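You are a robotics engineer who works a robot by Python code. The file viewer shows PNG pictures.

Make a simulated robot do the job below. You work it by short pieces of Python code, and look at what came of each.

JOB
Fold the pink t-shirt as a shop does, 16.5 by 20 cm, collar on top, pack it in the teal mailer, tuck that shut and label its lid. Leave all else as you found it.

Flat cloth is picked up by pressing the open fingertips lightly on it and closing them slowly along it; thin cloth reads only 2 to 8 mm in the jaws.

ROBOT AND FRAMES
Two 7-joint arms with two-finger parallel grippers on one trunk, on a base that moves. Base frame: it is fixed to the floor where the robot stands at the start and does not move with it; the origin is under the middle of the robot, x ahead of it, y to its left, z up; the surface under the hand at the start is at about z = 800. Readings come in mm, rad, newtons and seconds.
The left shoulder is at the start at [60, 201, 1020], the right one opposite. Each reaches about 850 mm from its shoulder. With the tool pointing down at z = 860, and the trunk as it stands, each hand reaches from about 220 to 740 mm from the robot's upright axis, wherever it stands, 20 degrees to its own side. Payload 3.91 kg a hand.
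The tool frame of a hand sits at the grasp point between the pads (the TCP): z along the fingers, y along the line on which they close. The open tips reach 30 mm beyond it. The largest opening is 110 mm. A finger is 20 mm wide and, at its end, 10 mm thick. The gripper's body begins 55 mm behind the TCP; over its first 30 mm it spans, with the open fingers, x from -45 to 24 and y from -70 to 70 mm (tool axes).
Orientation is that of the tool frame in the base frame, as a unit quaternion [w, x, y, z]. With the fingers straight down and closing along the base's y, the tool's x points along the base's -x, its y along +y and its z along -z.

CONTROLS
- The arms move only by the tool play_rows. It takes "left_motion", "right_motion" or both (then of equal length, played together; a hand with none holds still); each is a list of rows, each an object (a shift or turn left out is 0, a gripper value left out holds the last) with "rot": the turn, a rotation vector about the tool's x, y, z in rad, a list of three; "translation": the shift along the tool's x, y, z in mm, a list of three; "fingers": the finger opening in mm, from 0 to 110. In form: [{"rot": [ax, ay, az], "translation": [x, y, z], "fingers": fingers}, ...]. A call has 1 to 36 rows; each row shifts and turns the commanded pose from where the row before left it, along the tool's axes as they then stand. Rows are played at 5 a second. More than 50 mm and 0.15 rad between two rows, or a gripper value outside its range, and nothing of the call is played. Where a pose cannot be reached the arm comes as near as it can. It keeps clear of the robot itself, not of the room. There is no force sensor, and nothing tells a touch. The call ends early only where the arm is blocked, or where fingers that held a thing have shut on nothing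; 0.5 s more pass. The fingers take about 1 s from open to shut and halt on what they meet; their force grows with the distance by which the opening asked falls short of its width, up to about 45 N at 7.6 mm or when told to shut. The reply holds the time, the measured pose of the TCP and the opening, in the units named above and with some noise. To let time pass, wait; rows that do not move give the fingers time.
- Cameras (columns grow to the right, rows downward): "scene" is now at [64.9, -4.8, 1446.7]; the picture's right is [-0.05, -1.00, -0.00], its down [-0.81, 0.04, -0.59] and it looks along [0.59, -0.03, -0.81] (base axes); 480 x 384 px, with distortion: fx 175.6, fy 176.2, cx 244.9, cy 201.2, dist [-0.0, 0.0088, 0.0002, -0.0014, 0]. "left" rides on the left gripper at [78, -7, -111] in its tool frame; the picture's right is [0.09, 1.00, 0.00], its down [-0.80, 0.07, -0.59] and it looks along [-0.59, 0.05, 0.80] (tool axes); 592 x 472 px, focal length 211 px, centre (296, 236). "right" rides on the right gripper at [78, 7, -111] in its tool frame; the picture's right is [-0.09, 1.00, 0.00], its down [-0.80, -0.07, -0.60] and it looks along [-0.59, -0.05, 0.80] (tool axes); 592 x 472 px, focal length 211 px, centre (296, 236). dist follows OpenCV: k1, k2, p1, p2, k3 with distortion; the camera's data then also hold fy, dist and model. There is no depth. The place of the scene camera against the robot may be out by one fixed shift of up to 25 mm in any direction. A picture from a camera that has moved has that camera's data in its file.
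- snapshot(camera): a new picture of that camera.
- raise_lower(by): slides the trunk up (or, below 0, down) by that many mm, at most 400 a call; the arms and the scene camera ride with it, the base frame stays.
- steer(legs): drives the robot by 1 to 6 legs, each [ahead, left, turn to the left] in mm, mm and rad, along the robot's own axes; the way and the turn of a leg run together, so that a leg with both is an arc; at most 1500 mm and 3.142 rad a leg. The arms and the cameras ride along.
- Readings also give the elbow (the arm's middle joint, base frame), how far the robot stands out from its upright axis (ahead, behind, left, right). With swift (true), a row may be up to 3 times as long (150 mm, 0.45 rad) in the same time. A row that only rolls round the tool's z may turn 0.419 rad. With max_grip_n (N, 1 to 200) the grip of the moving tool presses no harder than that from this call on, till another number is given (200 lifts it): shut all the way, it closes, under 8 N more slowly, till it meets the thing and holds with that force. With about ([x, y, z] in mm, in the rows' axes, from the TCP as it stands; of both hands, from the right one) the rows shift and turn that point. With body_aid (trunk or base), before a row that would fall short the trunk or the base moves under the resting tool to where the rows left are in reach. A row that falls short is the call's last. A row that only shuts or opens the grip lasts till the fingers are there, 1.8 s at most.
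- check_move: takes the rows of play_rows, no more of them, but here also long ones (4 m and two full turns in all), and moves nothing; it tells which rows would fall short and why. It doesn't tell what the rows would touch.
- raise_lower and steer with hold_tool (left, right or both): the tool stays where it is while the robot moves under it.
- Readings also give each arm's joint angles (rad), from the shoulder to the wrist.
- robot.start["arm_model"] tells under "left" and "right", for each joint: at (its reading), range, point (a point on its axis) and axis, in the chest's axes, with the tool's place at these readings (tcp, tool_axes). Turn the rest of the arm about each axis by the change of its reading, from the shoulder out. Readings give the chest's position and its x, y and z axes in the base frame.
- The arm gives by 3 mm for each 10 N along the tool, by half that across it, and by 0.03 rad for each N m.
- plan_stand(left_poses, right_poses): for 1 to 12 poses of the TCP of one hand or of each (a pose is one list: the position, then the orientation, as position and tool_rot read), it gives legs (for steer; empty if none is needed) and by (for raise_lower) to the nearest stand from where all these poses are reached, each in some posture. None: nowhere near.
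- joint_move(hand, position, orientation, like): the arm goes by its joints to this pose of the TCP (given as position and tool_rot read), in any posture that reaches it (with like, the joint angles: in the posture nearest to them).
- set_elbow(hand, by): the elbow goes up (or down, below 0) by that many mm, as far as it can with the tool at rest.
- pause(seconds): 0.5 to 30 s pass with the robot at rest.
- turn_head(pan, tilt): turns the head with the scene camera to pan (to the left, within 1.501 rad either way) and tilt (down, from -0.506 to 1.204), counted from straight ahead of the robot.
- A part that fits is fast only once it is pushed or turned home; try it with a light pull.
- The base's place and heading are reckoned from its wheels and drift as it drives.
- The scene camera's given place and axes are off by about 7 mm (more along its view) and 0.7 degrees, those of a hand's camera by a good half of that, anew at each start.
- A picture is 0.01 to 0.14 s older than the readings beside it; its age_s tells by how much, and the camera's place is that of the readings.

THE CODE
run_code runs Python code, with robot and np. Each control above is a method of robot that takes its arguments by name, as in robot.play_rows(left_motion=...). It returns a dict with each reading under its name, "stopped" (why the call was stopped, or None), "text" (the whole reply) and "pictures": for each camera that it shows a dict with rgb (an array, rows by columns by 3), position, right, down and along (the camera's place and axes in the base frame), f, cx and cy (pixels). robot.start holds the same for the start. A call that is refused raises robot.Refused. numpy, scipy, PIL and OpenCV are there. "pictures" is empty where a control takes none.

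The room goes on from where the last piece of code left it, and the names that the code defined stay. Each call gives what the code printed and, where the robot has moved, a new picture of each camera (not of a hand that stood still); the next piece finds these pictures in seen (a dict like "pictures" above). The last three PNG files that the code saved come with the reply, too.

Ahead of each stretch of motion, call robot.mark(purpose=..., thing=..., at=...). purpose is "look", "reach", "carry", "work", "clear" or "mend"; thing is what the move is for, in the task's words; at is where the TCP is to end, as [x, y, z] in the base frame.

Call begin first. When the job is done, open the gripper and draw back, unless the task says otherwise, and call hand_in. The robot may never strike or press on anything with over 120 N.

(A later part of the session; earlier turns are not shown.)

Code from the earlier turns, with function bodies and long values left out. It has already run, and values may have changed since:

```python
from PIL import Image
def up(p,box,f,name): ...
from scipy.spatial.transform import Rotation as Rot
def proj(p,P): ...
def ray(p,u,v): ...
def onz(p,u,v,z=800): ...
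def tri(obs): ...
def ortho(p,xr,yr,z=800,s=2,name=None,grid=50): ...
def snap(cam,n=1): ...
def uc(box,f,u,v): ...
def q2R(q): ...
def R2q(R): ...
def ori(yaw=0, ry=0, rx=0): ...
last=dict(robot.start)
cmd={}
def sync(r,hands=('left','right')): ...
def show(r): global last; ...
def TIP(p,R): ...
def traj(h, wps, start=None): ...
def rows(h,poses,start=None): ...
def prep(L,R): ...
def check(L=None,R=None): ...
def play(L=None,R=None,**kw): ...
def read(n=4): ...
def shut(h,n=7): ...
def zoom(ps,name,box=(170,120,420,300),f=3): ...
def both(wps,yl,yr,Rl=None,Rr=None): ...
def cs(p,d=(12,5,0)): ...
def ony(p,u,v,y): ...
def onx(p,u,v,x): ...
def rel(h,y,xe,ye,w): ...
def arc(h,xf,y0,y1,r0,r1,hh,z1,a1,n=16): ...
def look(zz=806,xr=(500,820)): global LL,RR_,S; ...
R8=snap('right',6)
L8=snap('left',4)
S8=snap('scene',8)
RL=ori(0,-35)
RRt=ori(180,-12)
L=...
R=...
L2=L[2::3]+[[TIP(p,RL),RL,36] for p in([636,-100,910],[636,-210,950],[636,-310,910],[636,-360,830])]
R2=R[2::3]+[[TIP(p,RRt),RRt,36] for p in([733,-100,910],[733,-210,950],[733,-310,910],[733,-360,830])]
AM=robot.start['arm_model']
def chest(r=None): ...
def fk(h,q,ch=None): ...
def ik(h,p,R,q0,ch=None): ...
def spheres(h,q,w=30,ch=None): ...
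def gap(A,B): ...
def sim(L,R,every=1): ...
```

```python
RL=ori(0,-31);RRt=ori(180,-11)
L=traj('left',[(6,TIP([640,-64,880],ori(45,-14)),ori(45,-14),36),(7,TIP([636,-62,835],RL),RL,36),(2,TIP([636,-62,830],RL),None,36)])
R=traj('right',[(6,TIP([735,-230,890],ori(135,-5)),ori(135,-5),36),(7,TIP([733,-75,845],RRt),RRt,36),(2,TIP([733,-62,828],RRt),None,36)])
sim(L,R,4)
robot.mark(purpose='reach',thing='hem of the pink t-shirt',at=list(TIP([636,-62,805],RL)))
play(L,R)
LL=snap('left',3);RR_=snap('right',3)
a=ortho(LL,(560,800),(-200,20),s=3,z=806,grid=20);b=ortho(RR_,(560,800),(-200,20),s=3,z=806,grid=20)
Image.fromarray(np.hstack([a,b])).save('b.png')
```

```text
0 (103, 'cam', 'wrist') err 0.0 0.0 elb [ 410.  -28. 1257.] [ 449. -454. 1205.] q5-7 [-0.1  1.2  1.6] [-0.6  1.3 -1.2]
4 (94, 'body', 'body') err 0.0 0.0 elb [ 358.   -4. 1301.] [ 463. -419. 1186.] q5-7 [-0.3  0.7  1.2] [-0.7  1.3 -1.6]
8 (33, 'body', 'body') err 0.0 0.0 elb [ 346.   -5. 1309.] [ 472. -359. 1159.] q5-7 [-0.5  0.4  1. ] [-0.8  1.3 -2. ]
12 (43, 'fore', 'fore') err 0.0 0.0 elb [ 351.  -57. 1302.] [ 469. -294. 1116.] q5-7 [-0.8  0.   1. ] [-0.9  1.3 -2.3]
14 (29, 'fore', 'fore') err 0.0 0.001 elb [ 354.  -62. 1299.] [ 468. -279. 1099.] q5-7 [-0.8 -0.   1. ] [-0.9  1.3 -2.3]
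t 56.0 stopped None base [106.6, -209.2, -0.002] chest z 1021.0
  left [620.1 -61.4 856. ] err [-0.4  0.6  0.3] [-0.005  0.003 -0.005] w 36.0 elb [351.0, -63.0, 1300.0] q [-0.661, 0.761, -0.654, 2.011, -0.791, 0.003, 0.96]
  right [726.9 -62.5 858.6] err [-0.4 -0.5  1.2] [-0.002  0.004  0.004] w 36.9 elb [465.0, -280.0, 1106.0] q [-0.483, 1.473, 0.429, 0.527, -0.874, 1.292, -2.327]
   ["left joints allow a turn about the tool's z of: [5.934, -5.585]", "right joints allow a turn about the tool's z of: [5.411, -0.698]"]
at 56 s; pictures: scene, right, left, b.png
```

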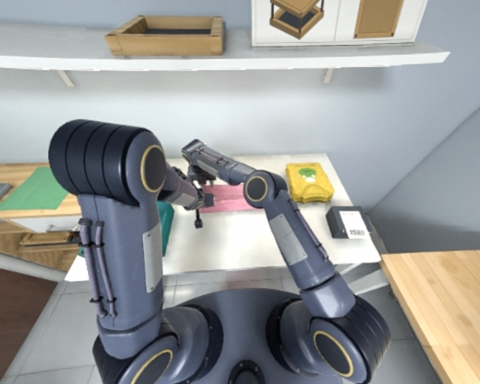

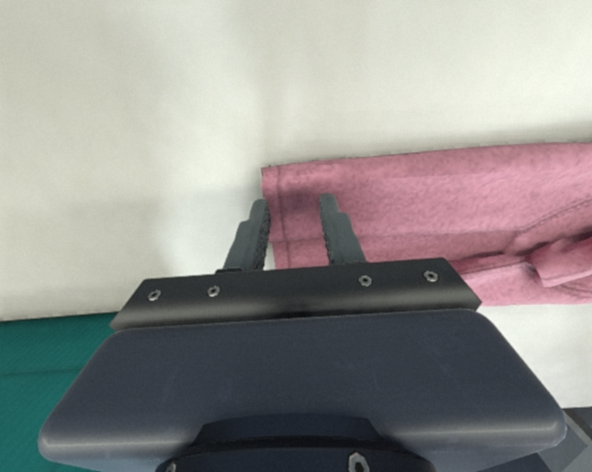

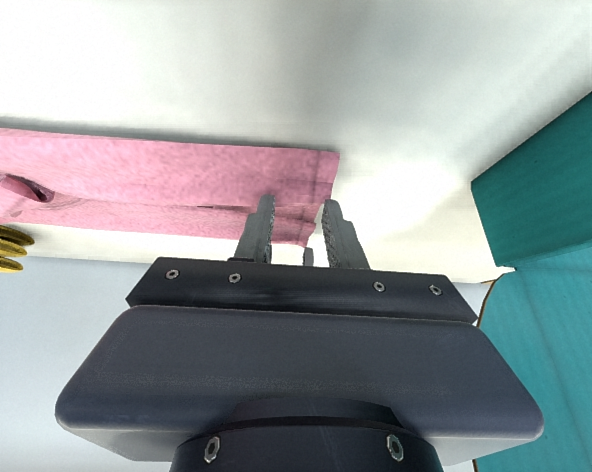

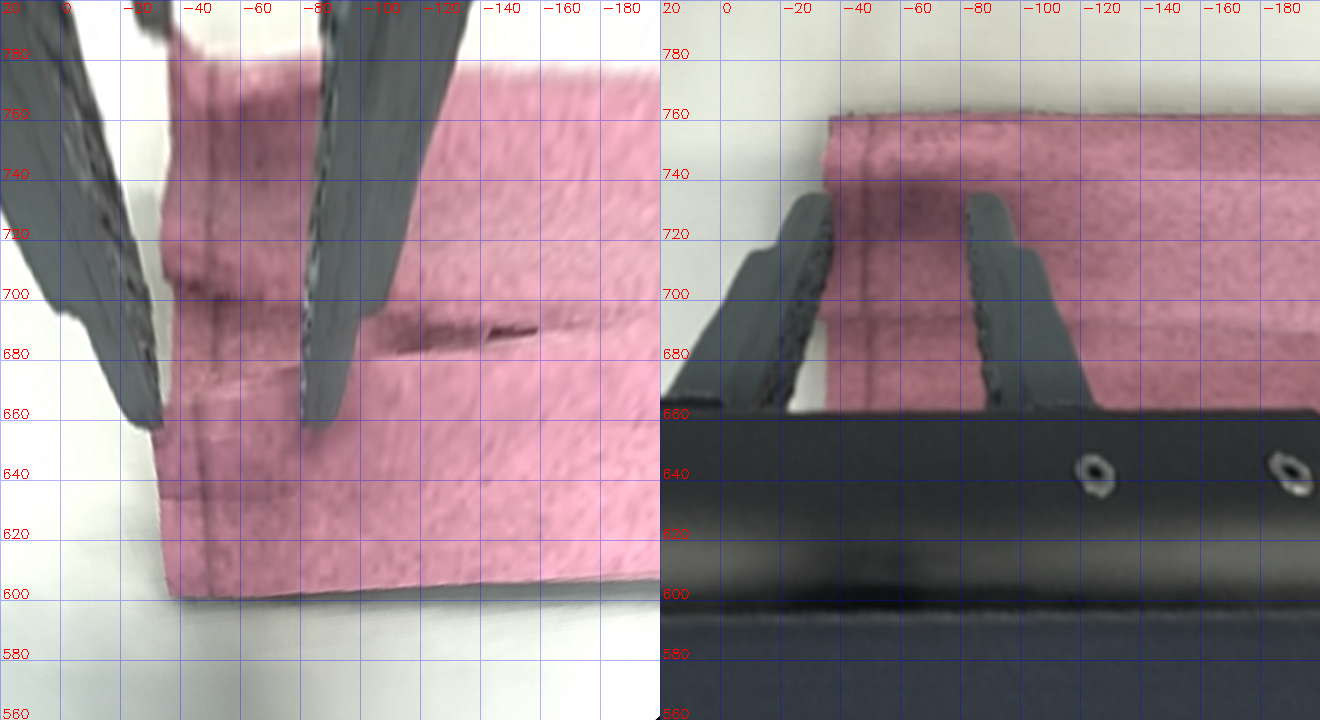

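```python
L=traj('left',[(3,TIP([637,-64,813],RL),None,None),(2,TIP([637,-64,807.5],RL),None,None)])
R=traj('right',[(3,TIP([733,-64,810],RRt),None,None),(2,TIP([733,-64,804],RRt),None,None)])
r=play(L,R)
```

```text
t 57.6 stopped None base [106.6, -209.2, -0.002] chest z 1021.1
  left [620.8 -63.4 835.5] err [-0.7  0.6  2.3] [-0.005  0.001 -0.005] w 36.0 elb [364.0, -87.0, 1286.0] q [-0.682, 0.85, -0.702, 2.007, -0.756, -0.077, 0.974]
  right [726.2 -64.5 835.6] err [-1.1 -0.5  2.2] [-0.003  0.004  0.006] w 35.9 elb [468.0, -282.0, 1097.0] q [-0.468, 1.496, 0.417, 0.555, -0.88, 1.244, -2.311]
   ["left joints allow a turn about the tool's z of: [3.84, -4.363]", "right joints allow a turn about the tool's z of: [5.411, -0.698]"]
at 58 s; pictures: scene, right, left
```

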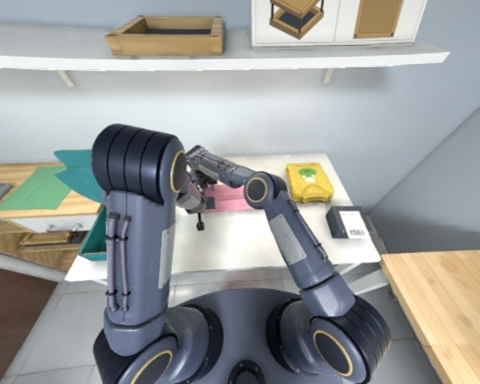

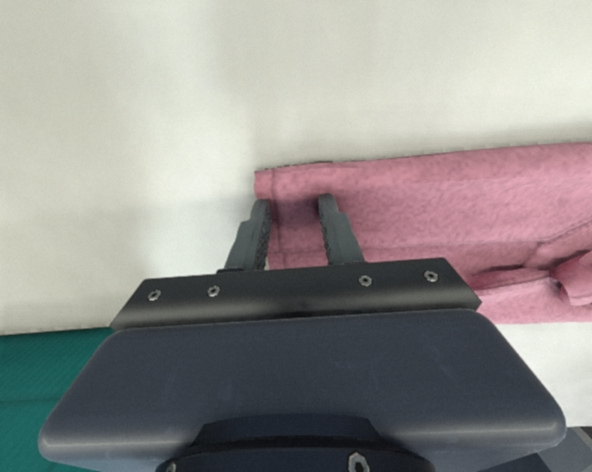

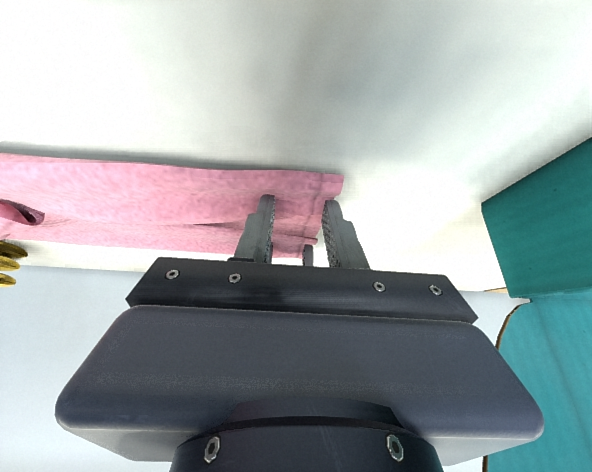

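```python
robot.mark(purpose='work',thing='hem of the pink t-shirt',at=list(cmd['left'][0]))
play(shut('left',6),shut('right',6))
zoom([snap('left',2),snap('right',2)],'a.png')
S=snap('scene',4); ortho(cs(S),(450,850),(-500,50),s=2.2,name='b.png',z=804)
```

```text
t 65.0 stopped None base [106.6, -209.2, -0.002] chest z 1021.0
  left [621.2 -63.7 835.3] err [-0.3  0.3  2.1] [ 0.005  0.001 -0.005] w 6.5 elb [365.0, -83.0, 1286.0] q [-0.67, 0.845, -0.691, 2.005, -0.759, -0.082, 0.969]
  right [726.4 -64.2 835.7] err [-0.9 -0.2  2.3] [ 0.002 -0.002  0.002] w 7.5 elb [468.0, -281.0, 1096.0] q [-0.466, 1.499, 0.422, 0.545, -0.874, 1.251, -2.323]
   ["left joints allow a turn about the tool's z of: [3.84, -4.363]", "right joints allow a turn about the tool's z of: [5.411, -0.698]"]
at 65 s; pictures: scene, right, left, a.png, b.png
```

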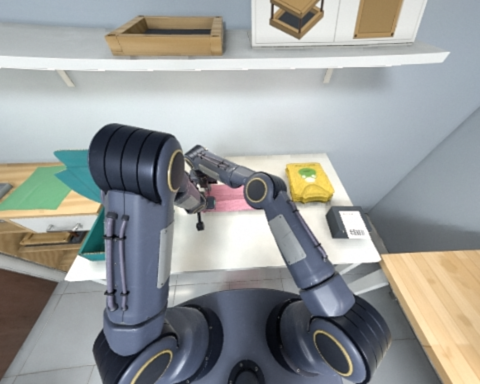

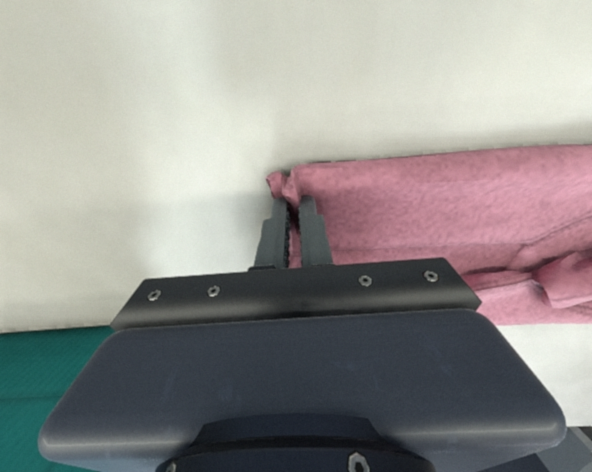

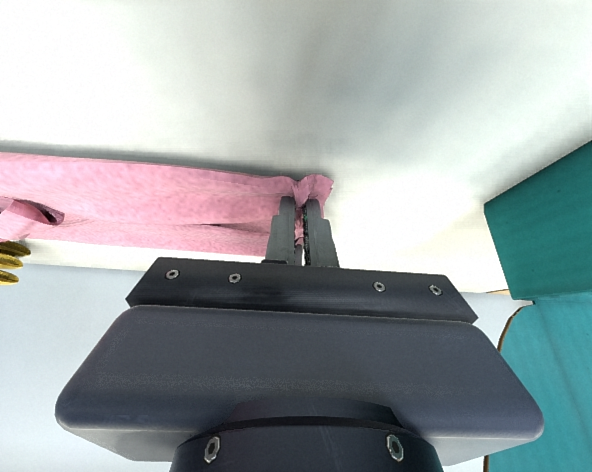

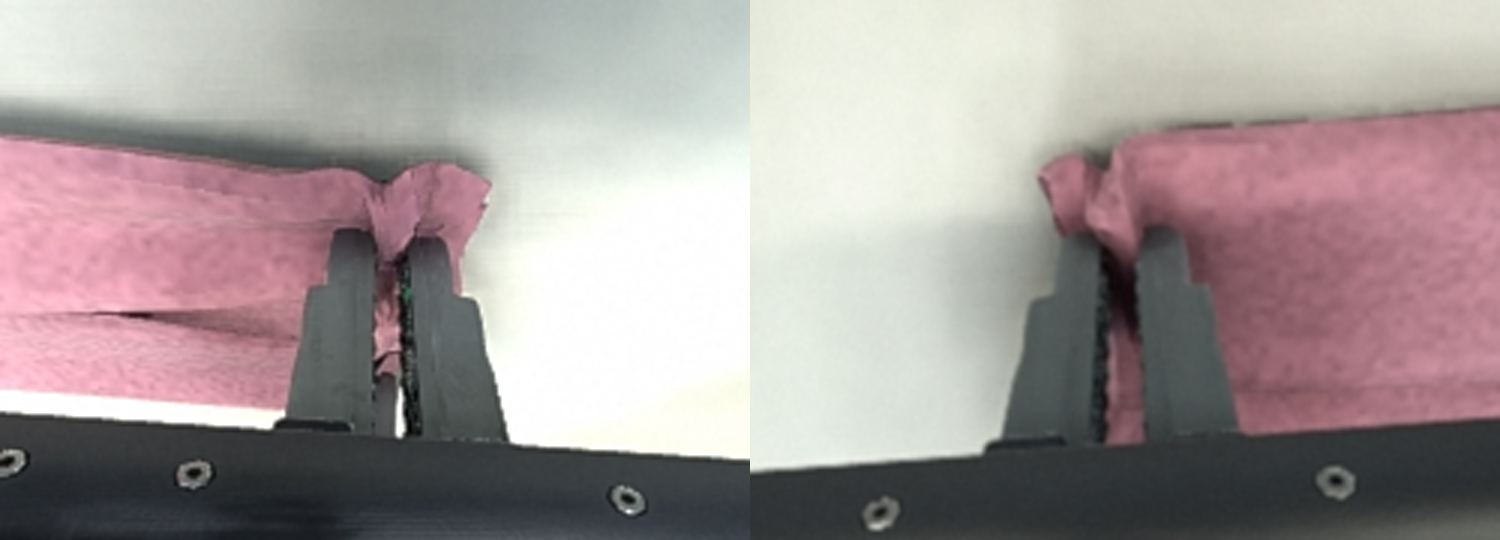

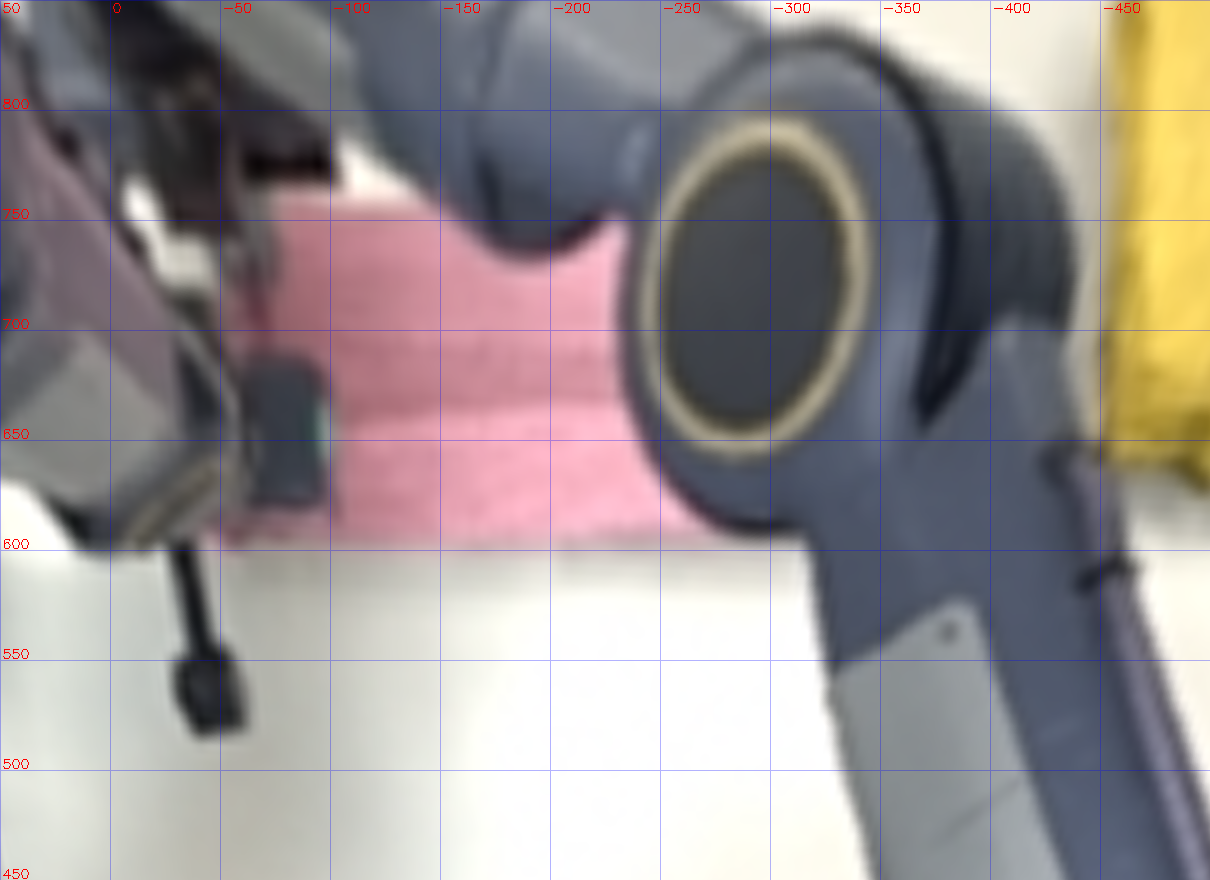

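```python
def arc3(x0,x1,z0,z1,yaw,t0,t1,n=24,y0=-64,y1=-346,hh=112,rx=28):
    out=[]
    for i in range(1,n+1):
        u=i/n; u=0.5*u+0.5*(3*u*u-2*u**3); th=np.pi*u
        R_=ori(yaw,t0+(t1-t0)*u,rx*max(0,(u-.35)/.65))
        out.append([TIP([x0+(x1-x0)*u,(y0+y1)/2+(y0-y1)/2*np.cos(th),z0+hh*np.sin(th)+(z1-z0)*u],R_),R_,0.])
    return out
L=arc3(637,630,808,838,0,-31,-31);R=arc3(733,727,805,835,180,-11,-8)
sim(L,R,3); c=check(L,R)
```

```text
0 (29, 'fore', 'fore') err 0.001 0.0 elb [ 362.  -76. 1290.] [ 468. -279. 1097.] q5-7 [-0.8 -0.   1. ] [-0.9  1.3 -2.3]
3 (27, 'fore', 'fore') err 0.0 0.001 elb [ 339.  -47. 1310.] [ 466. -290. 1118.] q5-7 [-0.8  0.1  0.9] [-0.9  1.3 -2.3]
6 (26, 'fore', 'fore') err 0.0 0.0 elb [ 315.  -33. 1325.] [ 465. -319. 1151.] q5-7 [-0.7  0.3  0.9] [-0.8  1.4 -2.4]
9 (25, 'fore', 'fore') err 0.0 0.0 elb [ 302.  -55. 1328.] [ 460. -376. 1186.] q5-7 [-0.7  0.5  1. ] [-0.8  1.3 -2.4]
12 (22, 'fore', 'fore') err 0.0 0.0 elb [ 304. -112. 1314.] [ 448. -453. 1206.] q5-7 [-0.7  0.7  1.1] [-0.7  1.2 -2.5]
15 (18, 'fore', 'fore') err 0.0 0.0 elb [ 312. -172. 1282.] [ 435. -515. 1202.] q5-7 [-0.6  0.9  1.1] [-0.7  1.1 -2.6]
18 (17, 'fore', 'fore') err 0.0 0.0 elb [ 319. -218. 1242.] [ 429. -557. 1182.] q5-7 [-0.6  1.   1.1] [-0.6  1.  -2.7]
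21 (20, 'fore', 'fore') err 0.001 0.001 elb [ 325. -247. 1207.] [ 429. -581. 1157.] q5-7 [-0.6  1.   1.1] [-0.6  1.  -2.8]
23 (22, 'fore', 'fore') err 0.0 0.0 elb [ 327. -257. 1191.] [ 431. -589. 1143.] q5-7 [-0.6  1.1  1.1] [-0.6  0.9 -2.9]
left 24 rows; max step 24.1 0.039
right 24 rows; max step 24.3 0.039
every row is in reach
at 65 s; pictures: scene
```

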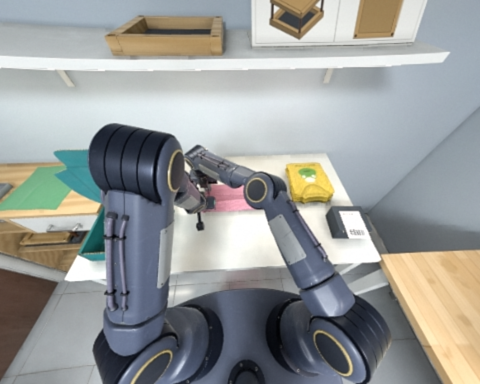

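```python
L=arc3(637,630,808,838,0,-31,-35);R=arc3(733,727,805,835,180,-11,-7)
robot.mark(purpose='work',thing='hem of the pink t-shirt',at=list(L[-1][0]))
play(L[:22],R[:22])
print(gap(spheres('left',last['left_joint angles'],7),spheres('right',last['right_joint angles'],7)))
def look2(zz=812,xr=(560,800),yr=(-460,-140)):
    global S,LL,RR_
    S=snap('scene',4); ortho(cs(S),(450,850),(-500,50),s=2.2,name='a.png',z=zz)
    LL=snap('left',3);RR_=snap('right',3)
    a=ortho(LL,xr,yr,s=2.4,z=zz,grid=20);b=ortho(RR_,xr,yr,s=2.4,z=zz,grid=20)
    Image.fromarray(np.hstack([a,b])).save('b.png')
look2(805)
```

```text
t 70.6 stopped None base [106.6, -209.2, -0.002] chest z 1020.6
  left [ 613.  -354.9  877.5] err [-0.2 -0.   0.8] [0.007 0.    0.001] w 6.1 elb [312.0, -250.0, 1214.0] q [-1.107, 1.271, -0.407, 1.255, -0.689, 0.963, 1.175]
  right [ 722.3 -357.4  879. ] err [-1.2 -0.3  0.7] [ 0.003  0.001 -0.   ] w 7.0 elb [429.0, -583.0, 1153.0] q [0.405, 1.002, 0.726, 1.241, -0.607, 0.977, -2.805]
   ["left joints allow a turn about the tool's z of: [4.363, -2.443]", "right joints allow a turn about the tool's z of: [6.283, -0.349]"]
(35, 'fore', 'fore')
at 71 s; pictures: scene, right, left, a.png, b.png
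```

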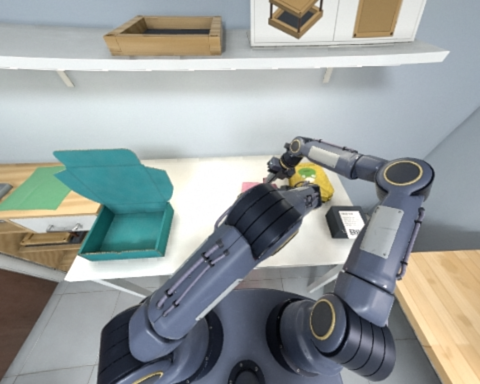

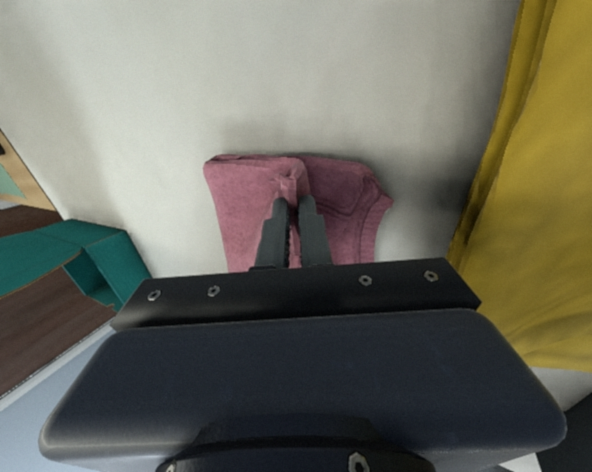

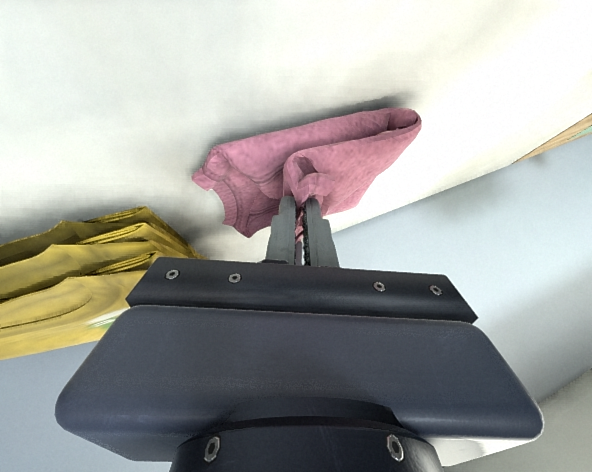

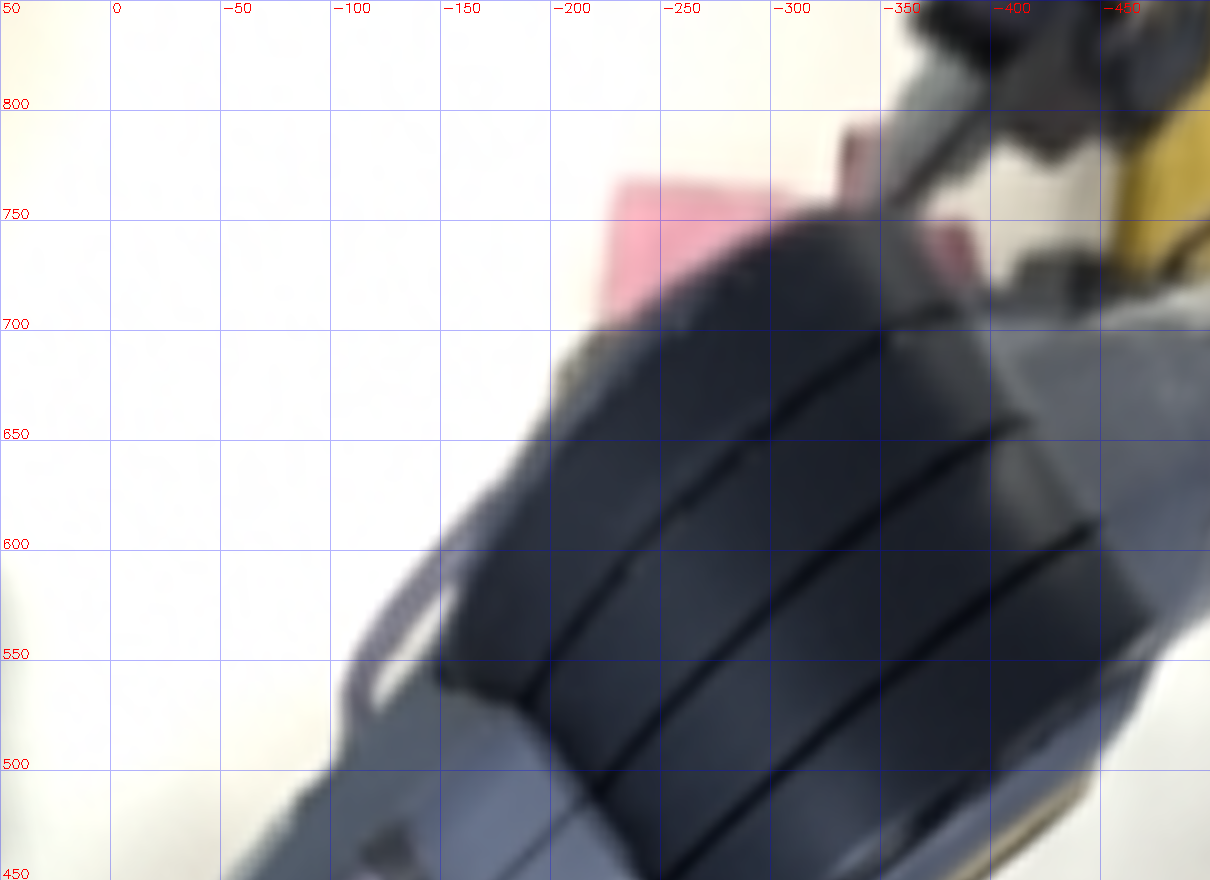

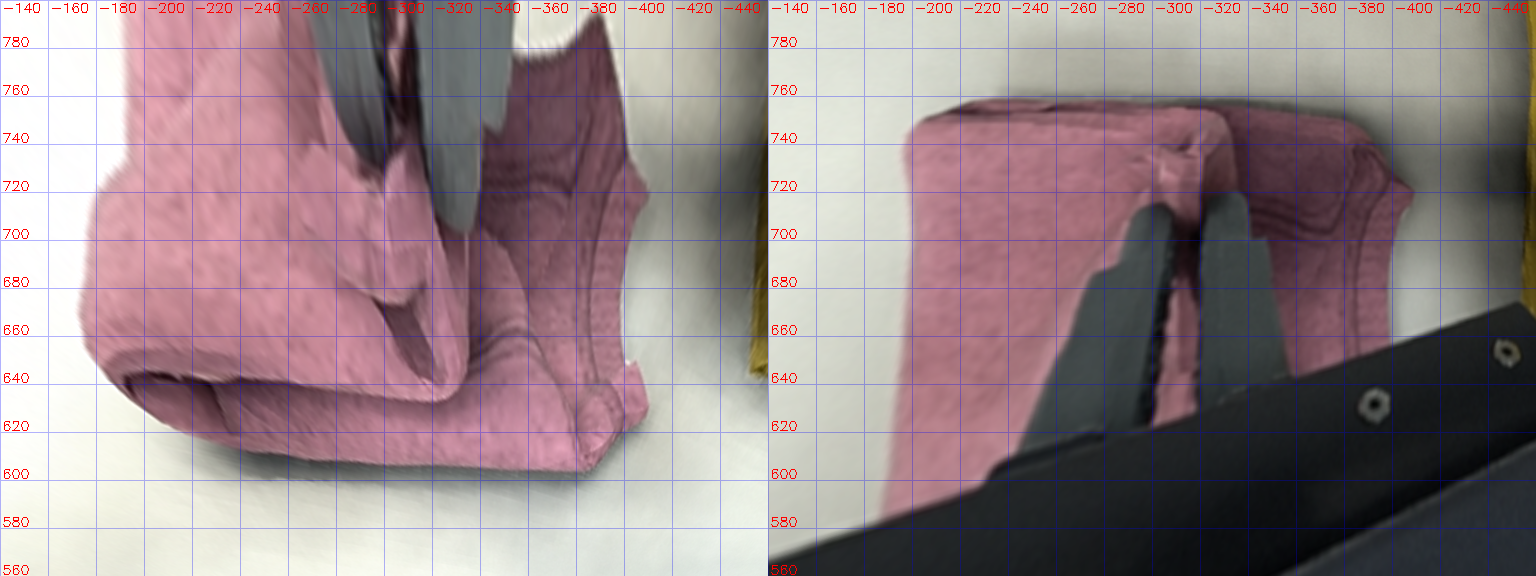

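```python
Ra=ori(0,-35,28);Rb=ori(180,-7,28);Ra2=ori(0,-33,18);Rb2=ori(180,-7,18)
L=traj('left',[(3,TIP([630,-337,832],Ra),Ra,0),(2,TIP([630,-339,834],Ra),None,20),(3,TIP([630,-372,833],Ra2),Ra2,20),(4,TIP([615,-365,890],ori(0,-30,8)),ori(0,-30,8),24)])
R=traj('right',[(3,TIP([726,-337,827],Rb),Rb,0),(2,TIP([726,-339,829],Rb),None,20),(3,TIP([726,-372,827],Rb2),Rb2,20),(4,TIP([728,-365,890],ori(180,-7,8)),ori(180,-7,8),24)])
sim(L,R,3)
play(L[:3],R[:3])
robot.mark(purpose='clear',thing='hem of the pink t-shirt',at=list(L[-1][0]))
play(L[3:],R[3:]); look2(805)
```

```text
0 (38, 'fore', 'fore') err 0.001 0.001 elb [ 315. -257. 1205.] [ 435. -584. 1143.] q5-7 [-0.7  1.   1.2] [-0.6  1.  -2.8]
3 (40, 'fore', 'fore') err 0.0 0.0 elb [ 315. -262. 1197.] [ 437. -587. 1134.] q5-7 [-0.7  1.   1.2] [-0.6  0.9 -2.8]
6 (32, 'fore', 'fore') err 0.0 0.0 elb [ 322. -256. 1200.] [ 434. -581. 1148.] q5-7 [-0.7  0.9  1.2] [-0.7  1.  -2.8]
9 (25, 'fore', 'fore') err 0.001 0.0 elb [ 325. -234. 1225.] [ 434. -560. 1172.] q5-7 [-0.6  0.8  1.2] [-0.7  1.  -2.7]
11 (18, 'fore', 'fore') err 0.0 0.0 elb [ 317. -202. 1259.] [ 431. -538. 1195.] q5-7 [-0.6  0.8  1.2] [-0.8  1.2 -2.7]
t 71.7 stopped None base [106.6, -209.2, -0.002] chest z 1020.7
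  left [ 612.4 -349.2  855. ] err [-0.4 -0.7  1.3] [0.001 0.001 0.003] w 6.0 elb [313.0, -260.0, 1199.0] q [-1.11, 1.325, -0.421, 1.255, -0.703, 0.956, 1.196]
  right [ 721.8 -351.3  854. ] err [-0.5 -0.3  0.7] [-0.001  0.001  0.004] w 7.0 elb [435.0, -586.0, 1136.0] q [0.424, 1.054, 0.726, 1.246, -0.606, 0.932, -2.822]
   ["left joints allow a turn about the tool's z of: [4.363, -2.269]", "right joints allow a turn about the tool's z of: [6.283, -0.349]"]
t 74.2 stopped None base [106.6, -209.2, -0.002] chest z 1020.3
  left [ 599.6 -369.4  916.6] err [-0.4 -0.8  0.9] [ 0.     0.001 -0.002] w 23.0 elb [317.0, -197.0, 1261.0] q [-1.04, 1.07, -0.295, 1.354, -0.616, 0.84, 1.204]
  right [ 724.1 -369.5  920.5] err [-0.2 -0.4  1. ] [0.003 0.    0.002] w 23.0 elb [428.0, -537.0, 1198.0] q [0.202, 0.906, 0.578, 1.185, -0.745, 1.154, -2.674]
   ["left joints allow a turn about the tool's z of: [4.363, -2.618]", "right joints allow a turn about the tool's z of: [6.109, -0.349]"]
at 75 s; pictures: scene, right, left, a.png, b.png
```

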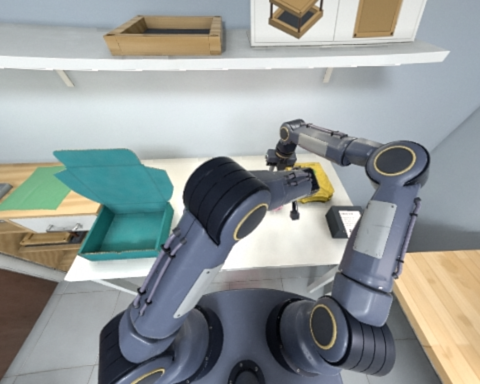

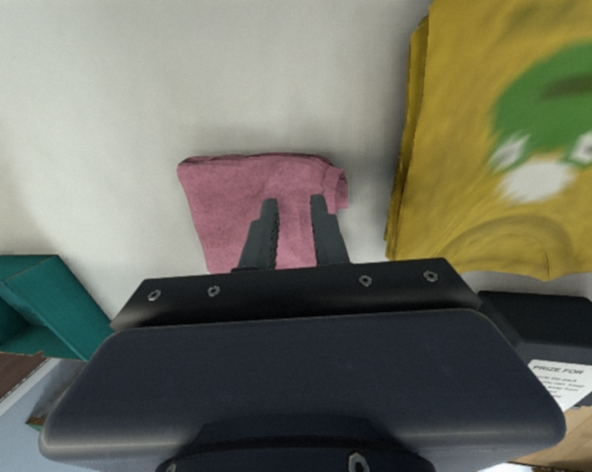

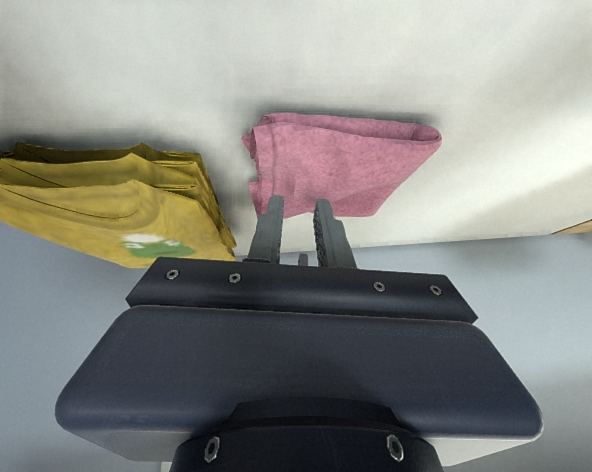

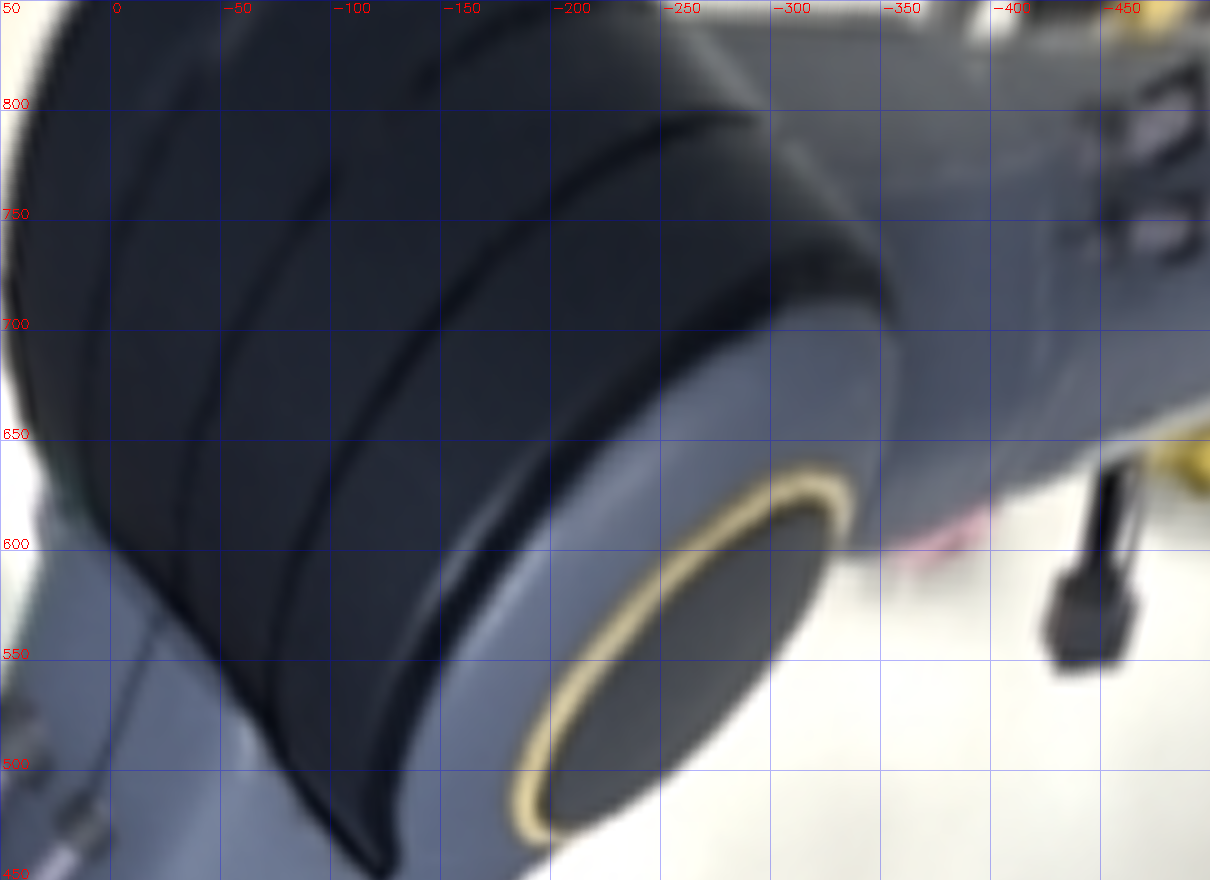

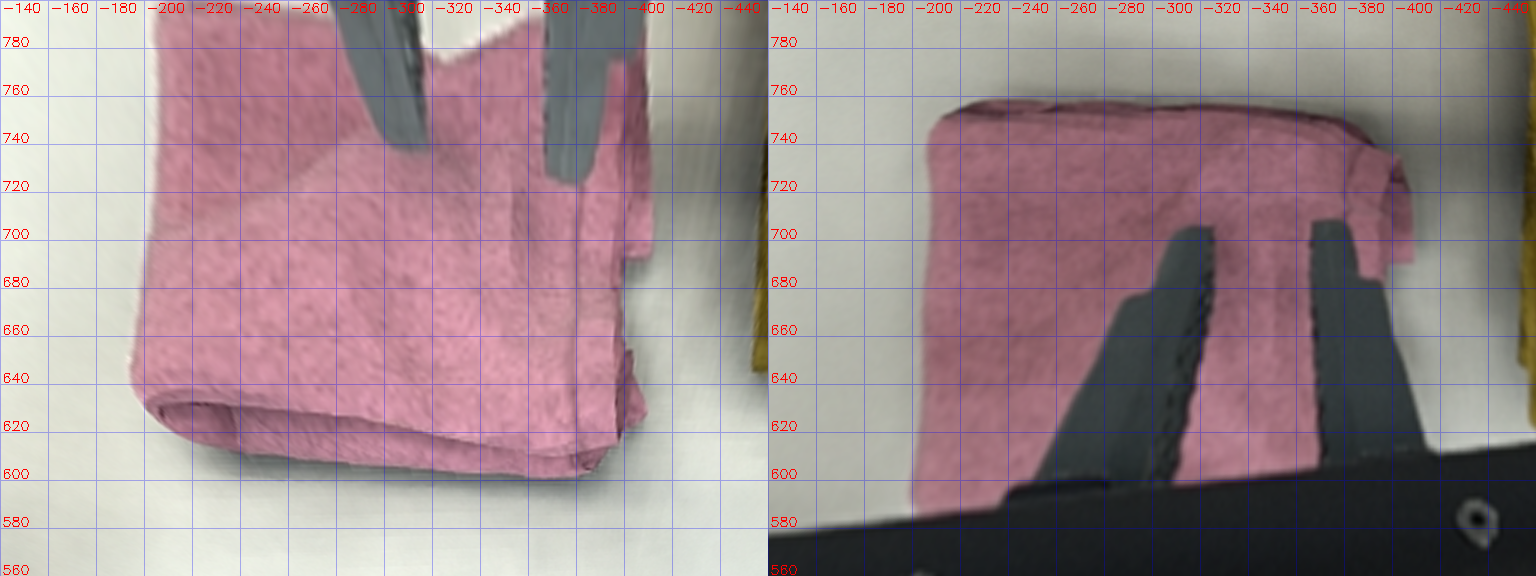

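```python
L=traj('left',[(5,TIP([640,-275,890],ori(0,-15)),ori(0,-15),36),(6,TIP([678,-228,858],ori(0)),ori(0),36),(11,None,None,None)])
R=traj('right',[(6,[705,-430,950],ori(132,-3),None),(8,[620,-475,975],ori(66),None),(8,[530,-475,975],ori(0),None)])
sim(L,R,2); c=check(L,R)
```

```text
0 (31, 'fore', 'fore') err 0.0 0.0 elb [ 332. -176. 1268.] [ 427. -536. 1202.] q5-7 [-0.6  0.8  1.1] [-0.7  1.2 -2.6]
2 (43, 'body', 'body') err 0.0 0.0 elb [ 354. -133. 1276.] [ 418. -534. 1214.] q5-7 [-0.5  0.8  1. ] [-0.7  1.2 -2.3]
4 (52, 'body', 'body') err 0.0 0.0 elb [ 376.  -98. 1274.] [ 411. -532. 1225.] q5-7 [-0.4  0.9  0.8] [-0.7  1.3 -2.1]
6 (72, 'body', 'body') err 0.0 0.0 elb [ 397.  -84. 1259.] [ 402. -531. 1235.] q5-7 [-0.4  0.9  0.7] [-0.6  1.3 -1.8]
8 (107, 'body', 'body') err 0.0 0.001 elb [ 420.  -76. 1237.] [ 385. -535. 1251.] q5-7 [-0.4  1.   0.6] [-0.6  1.3 -1.6]
10 (142, 'body', 'body') err 0.0 0.0 elb [ 436.  -74. 1217.] [ 364. -538. 1267.] q5-7 [-0.3  1.2  0.6] [-0.5  1.3 -1.3]
12 (155, 'body', 'body') err 0.0 0.0 elb [ 436.  -74. 1217.] [ 343. -539. 1282.] q5-7 [-0.3  1.2  0.6] [-0.5  1.2 -1.1]
14 (156, 'body', 'body') err 0.0 0.0 elb [ 436.  -74. 1217.] [ 325. -536. 1294.] q5-7 [-0.3  1.2  0.6] [-0.5  1.2 -0.8]
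16 (154, 'wrist', 'body') err 0.0 0.0 elb [ 436.  -74. 1217.] [ 307. -533. 1305.] q5-7 [-0.3  1.2  0.6] [-0.4  1.2 -0.5]
18 (155, 'cam', 'body') err 0.0 0.001 elb [ 436.  -74. 1217.] [ 289. -531. 1315.] q5-7 [-0.3  1.2  0.6] [-0.4  1.1 -0.2]
20 (159, 'cam', 'body') err 0.0 0.001 elb [ 436.  -74. 1217.] [ 269. -529. 1323.] q5-7 [-0.3  1.2  0.6] [-0.4  1.1  0.1]
21 (163, 'cam', 'body') err 0.0 0.001 elb [ 436.  -74. 1217.] [ 259. -528. 1326.] q5-7 [-0.3  1.2  0.6] [-0.4  1.1  0.2]
left 22 rows; max step 23.9 0.059
right 22 rows; max step 14.1 0.144
every row is in reach
at 75 s; pictures: scene
```

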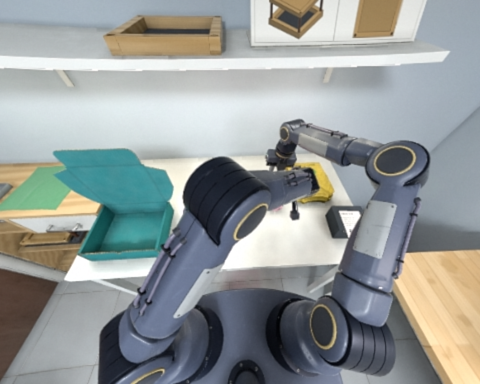

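```python
L=traj('left',[(7,TIP([640,-275,890],ori(0,-15)),ori(0,-15),36),(9,TIP([678,-228,858],ori(0)),ori(0),36)])
robot.mark(purpose='reach',thing='fold of the pink t-shirt',at=[678,-228,888])
play(L,R)
look2(815,(560,800),(-440,-140))
```

```text
t 79.5 stopped None base [106.6, -209.2, -0.002] chest z 1020.3
  left [ 677.1 -228.   888.7] err [-0.9  0.   0.7] [-0.002  0.     0.   ] w 36.0 elb [433.0, -74.0, 1220.0] q [-0.442, 1.058, -0.044, 1.089, -0.309, 1.157, 0.565]
  right [ 529.2 -474.5  976.1] err [-0.8  0.5  1.1] [0.    0.    0.006] w 23.0 elb [256.0, -525.0, 1328.0] q [-0.028, 0.265, -0.03, 1.824, -0.389, 1.082, 0.195]
   ["left joints allow a turn about the tool's z of: [3.84, -2.967]", "right joints allow a turn about the tool's z of: [2.967, -3.316]"]
at 80 s; pictures: scene, right, left, a.png, b.png
```

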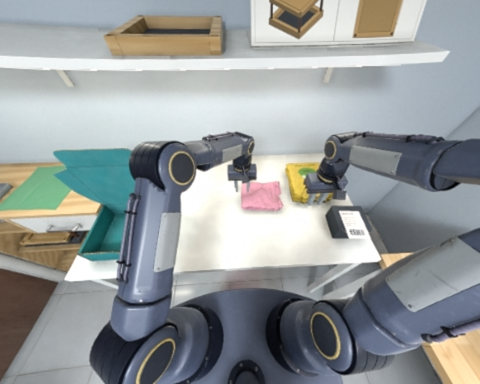

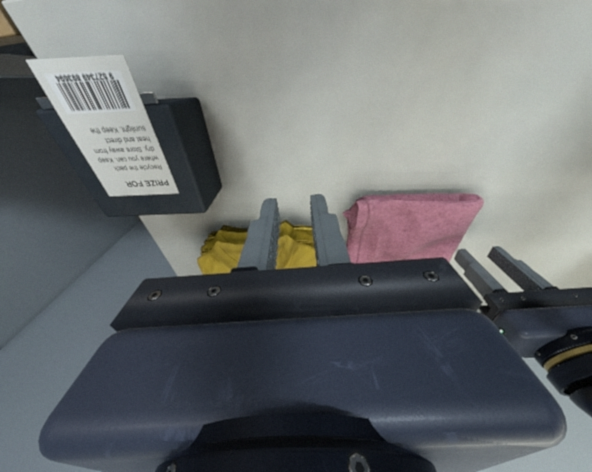

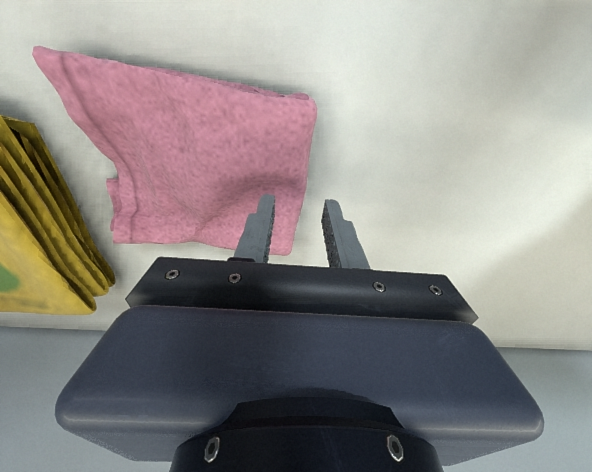

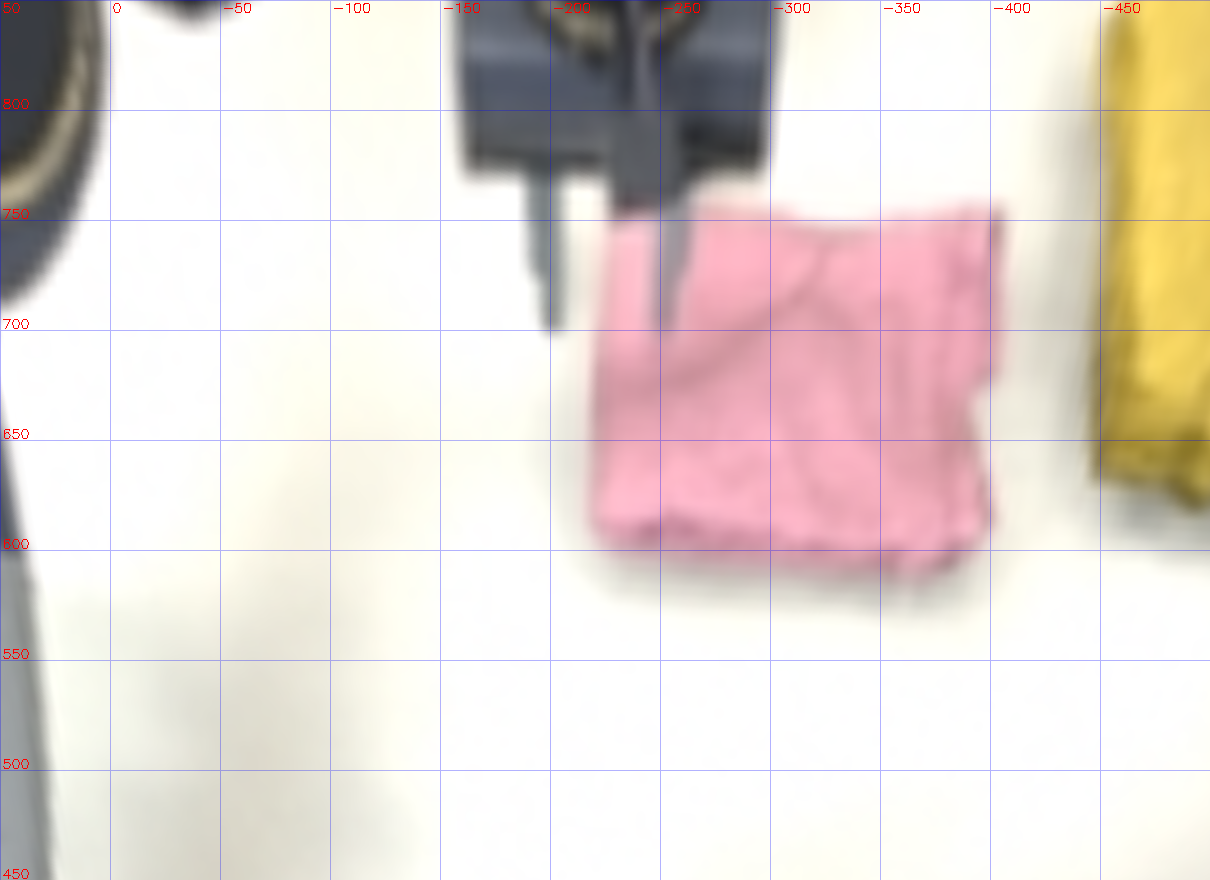

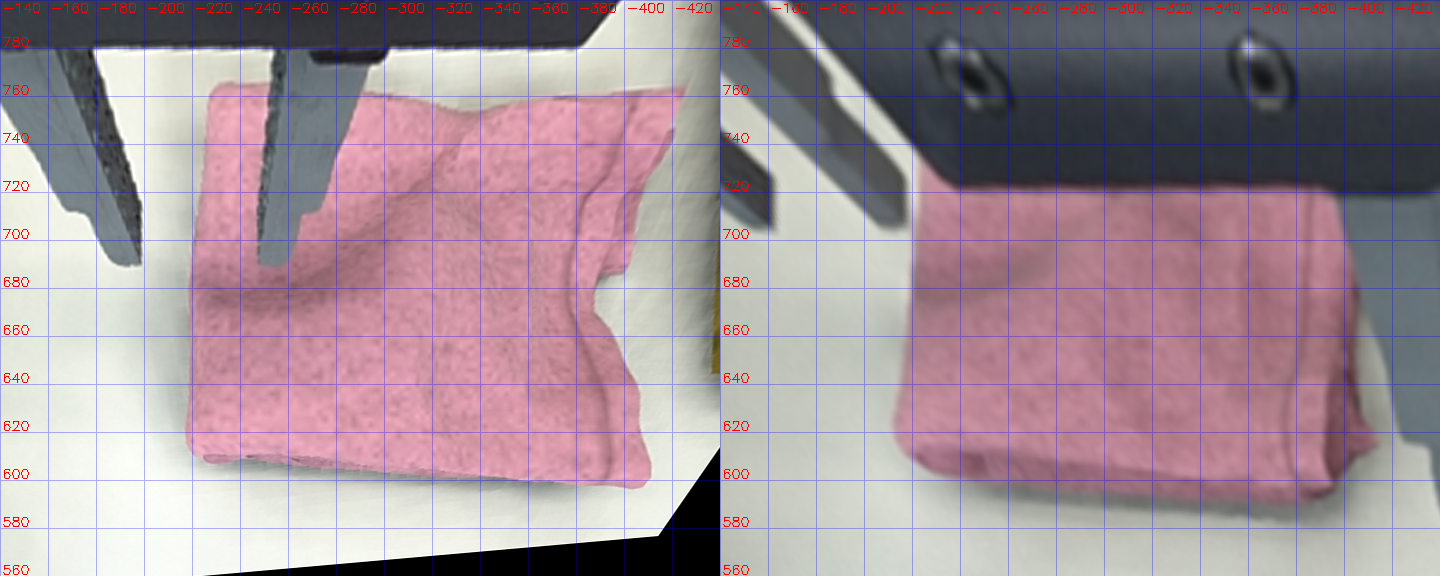

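```python
Rp=ori(-3.4)
L=traj('left',[(3,TIP([679,-232,822],Rp),Rp,38),(3,TIP([679,-232,807],Rp),Rp,38)])
robot.mark(purpose='reach',thing='fold of the pink t-shirt',at=list(L[-1][0]))
play(L)
```

```text
t 81.0 stopped None base [106.6, -209.2, -0.002] chest z 1020.4
  left [ 678.5 -232.1  839.2] err [-0.5 -0.1  2.2] [ 0.     0.004 -0.005] w 38.9 elb [448.0, -82.0, 1195.0] q [-0.417, 1.141, -0.042, 1.093, -0.323, 1.072, 0.524]
  right [ 529.5 -474.5  975.9] err [-0.5  0.5  0.9] [0.    0.    0.004] w 23.0 elb [256.0, -525.0, 1328.0] q [-0.028, 0.267, -0.03, 1.822, -0.389, 1.084, 0.19]
   ["left joints allow a turn about the tool's z of: [3.84, -2.967]"]
at 81 s; pictures: scene, left
```

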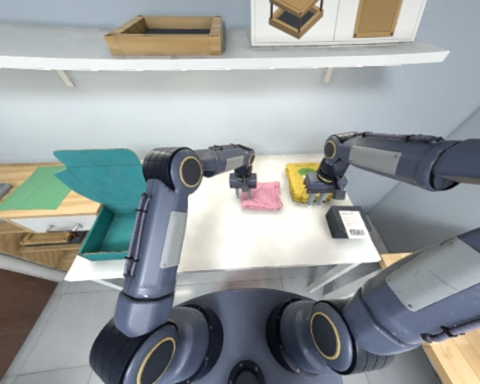

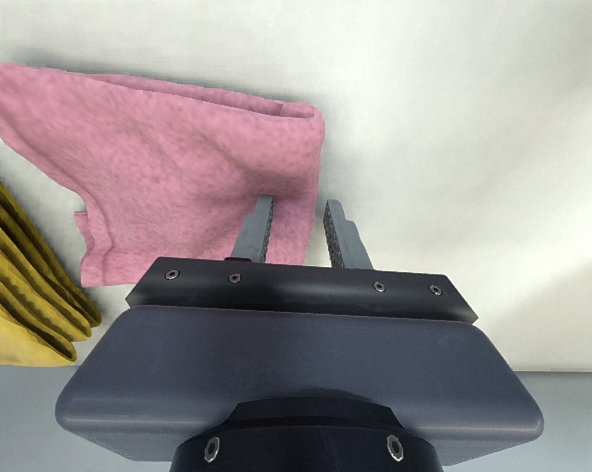

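```python
robot.mark(purpose='work',thing='fold of the pink t-shirt',at=list(cmd['left'][0]))
play(shut('left',6))
LL=snap('left',3);RR_=snap('right',3)
up(LL,(0,40,420,310),3,'a.png'); up(RR_,(330,160,540,300),5,'b.png')
```

```text
t 89.0 stopped None base [106.6, -209.2, -0.002] chest z 1020.3
  left [ 678.5 -231.9  838.3] err [-0.5  0.1  1.3] [0.006 0.002 0.003] w 6.8 elb [448.0, -80.0, 1196.0] q [-0.414, 1.14, -0.038, 1.1, -0.325, 1.063, 0.515]
  right [ 529.5 -474.5  975.9] err [-0.5  0.5  0.9] [0.    0.    0.004] w 23.0 elb [256.0, -525.0, 1328.0] q [-0.028, 0.267, -0.03, 1.822, -0.389, 1.084, 0.19]
   ["left joints allow a turn about the tool's z of: [3.84, -2.967]"]
at 89 s; pictures: scene, left, a.png, b.png
```

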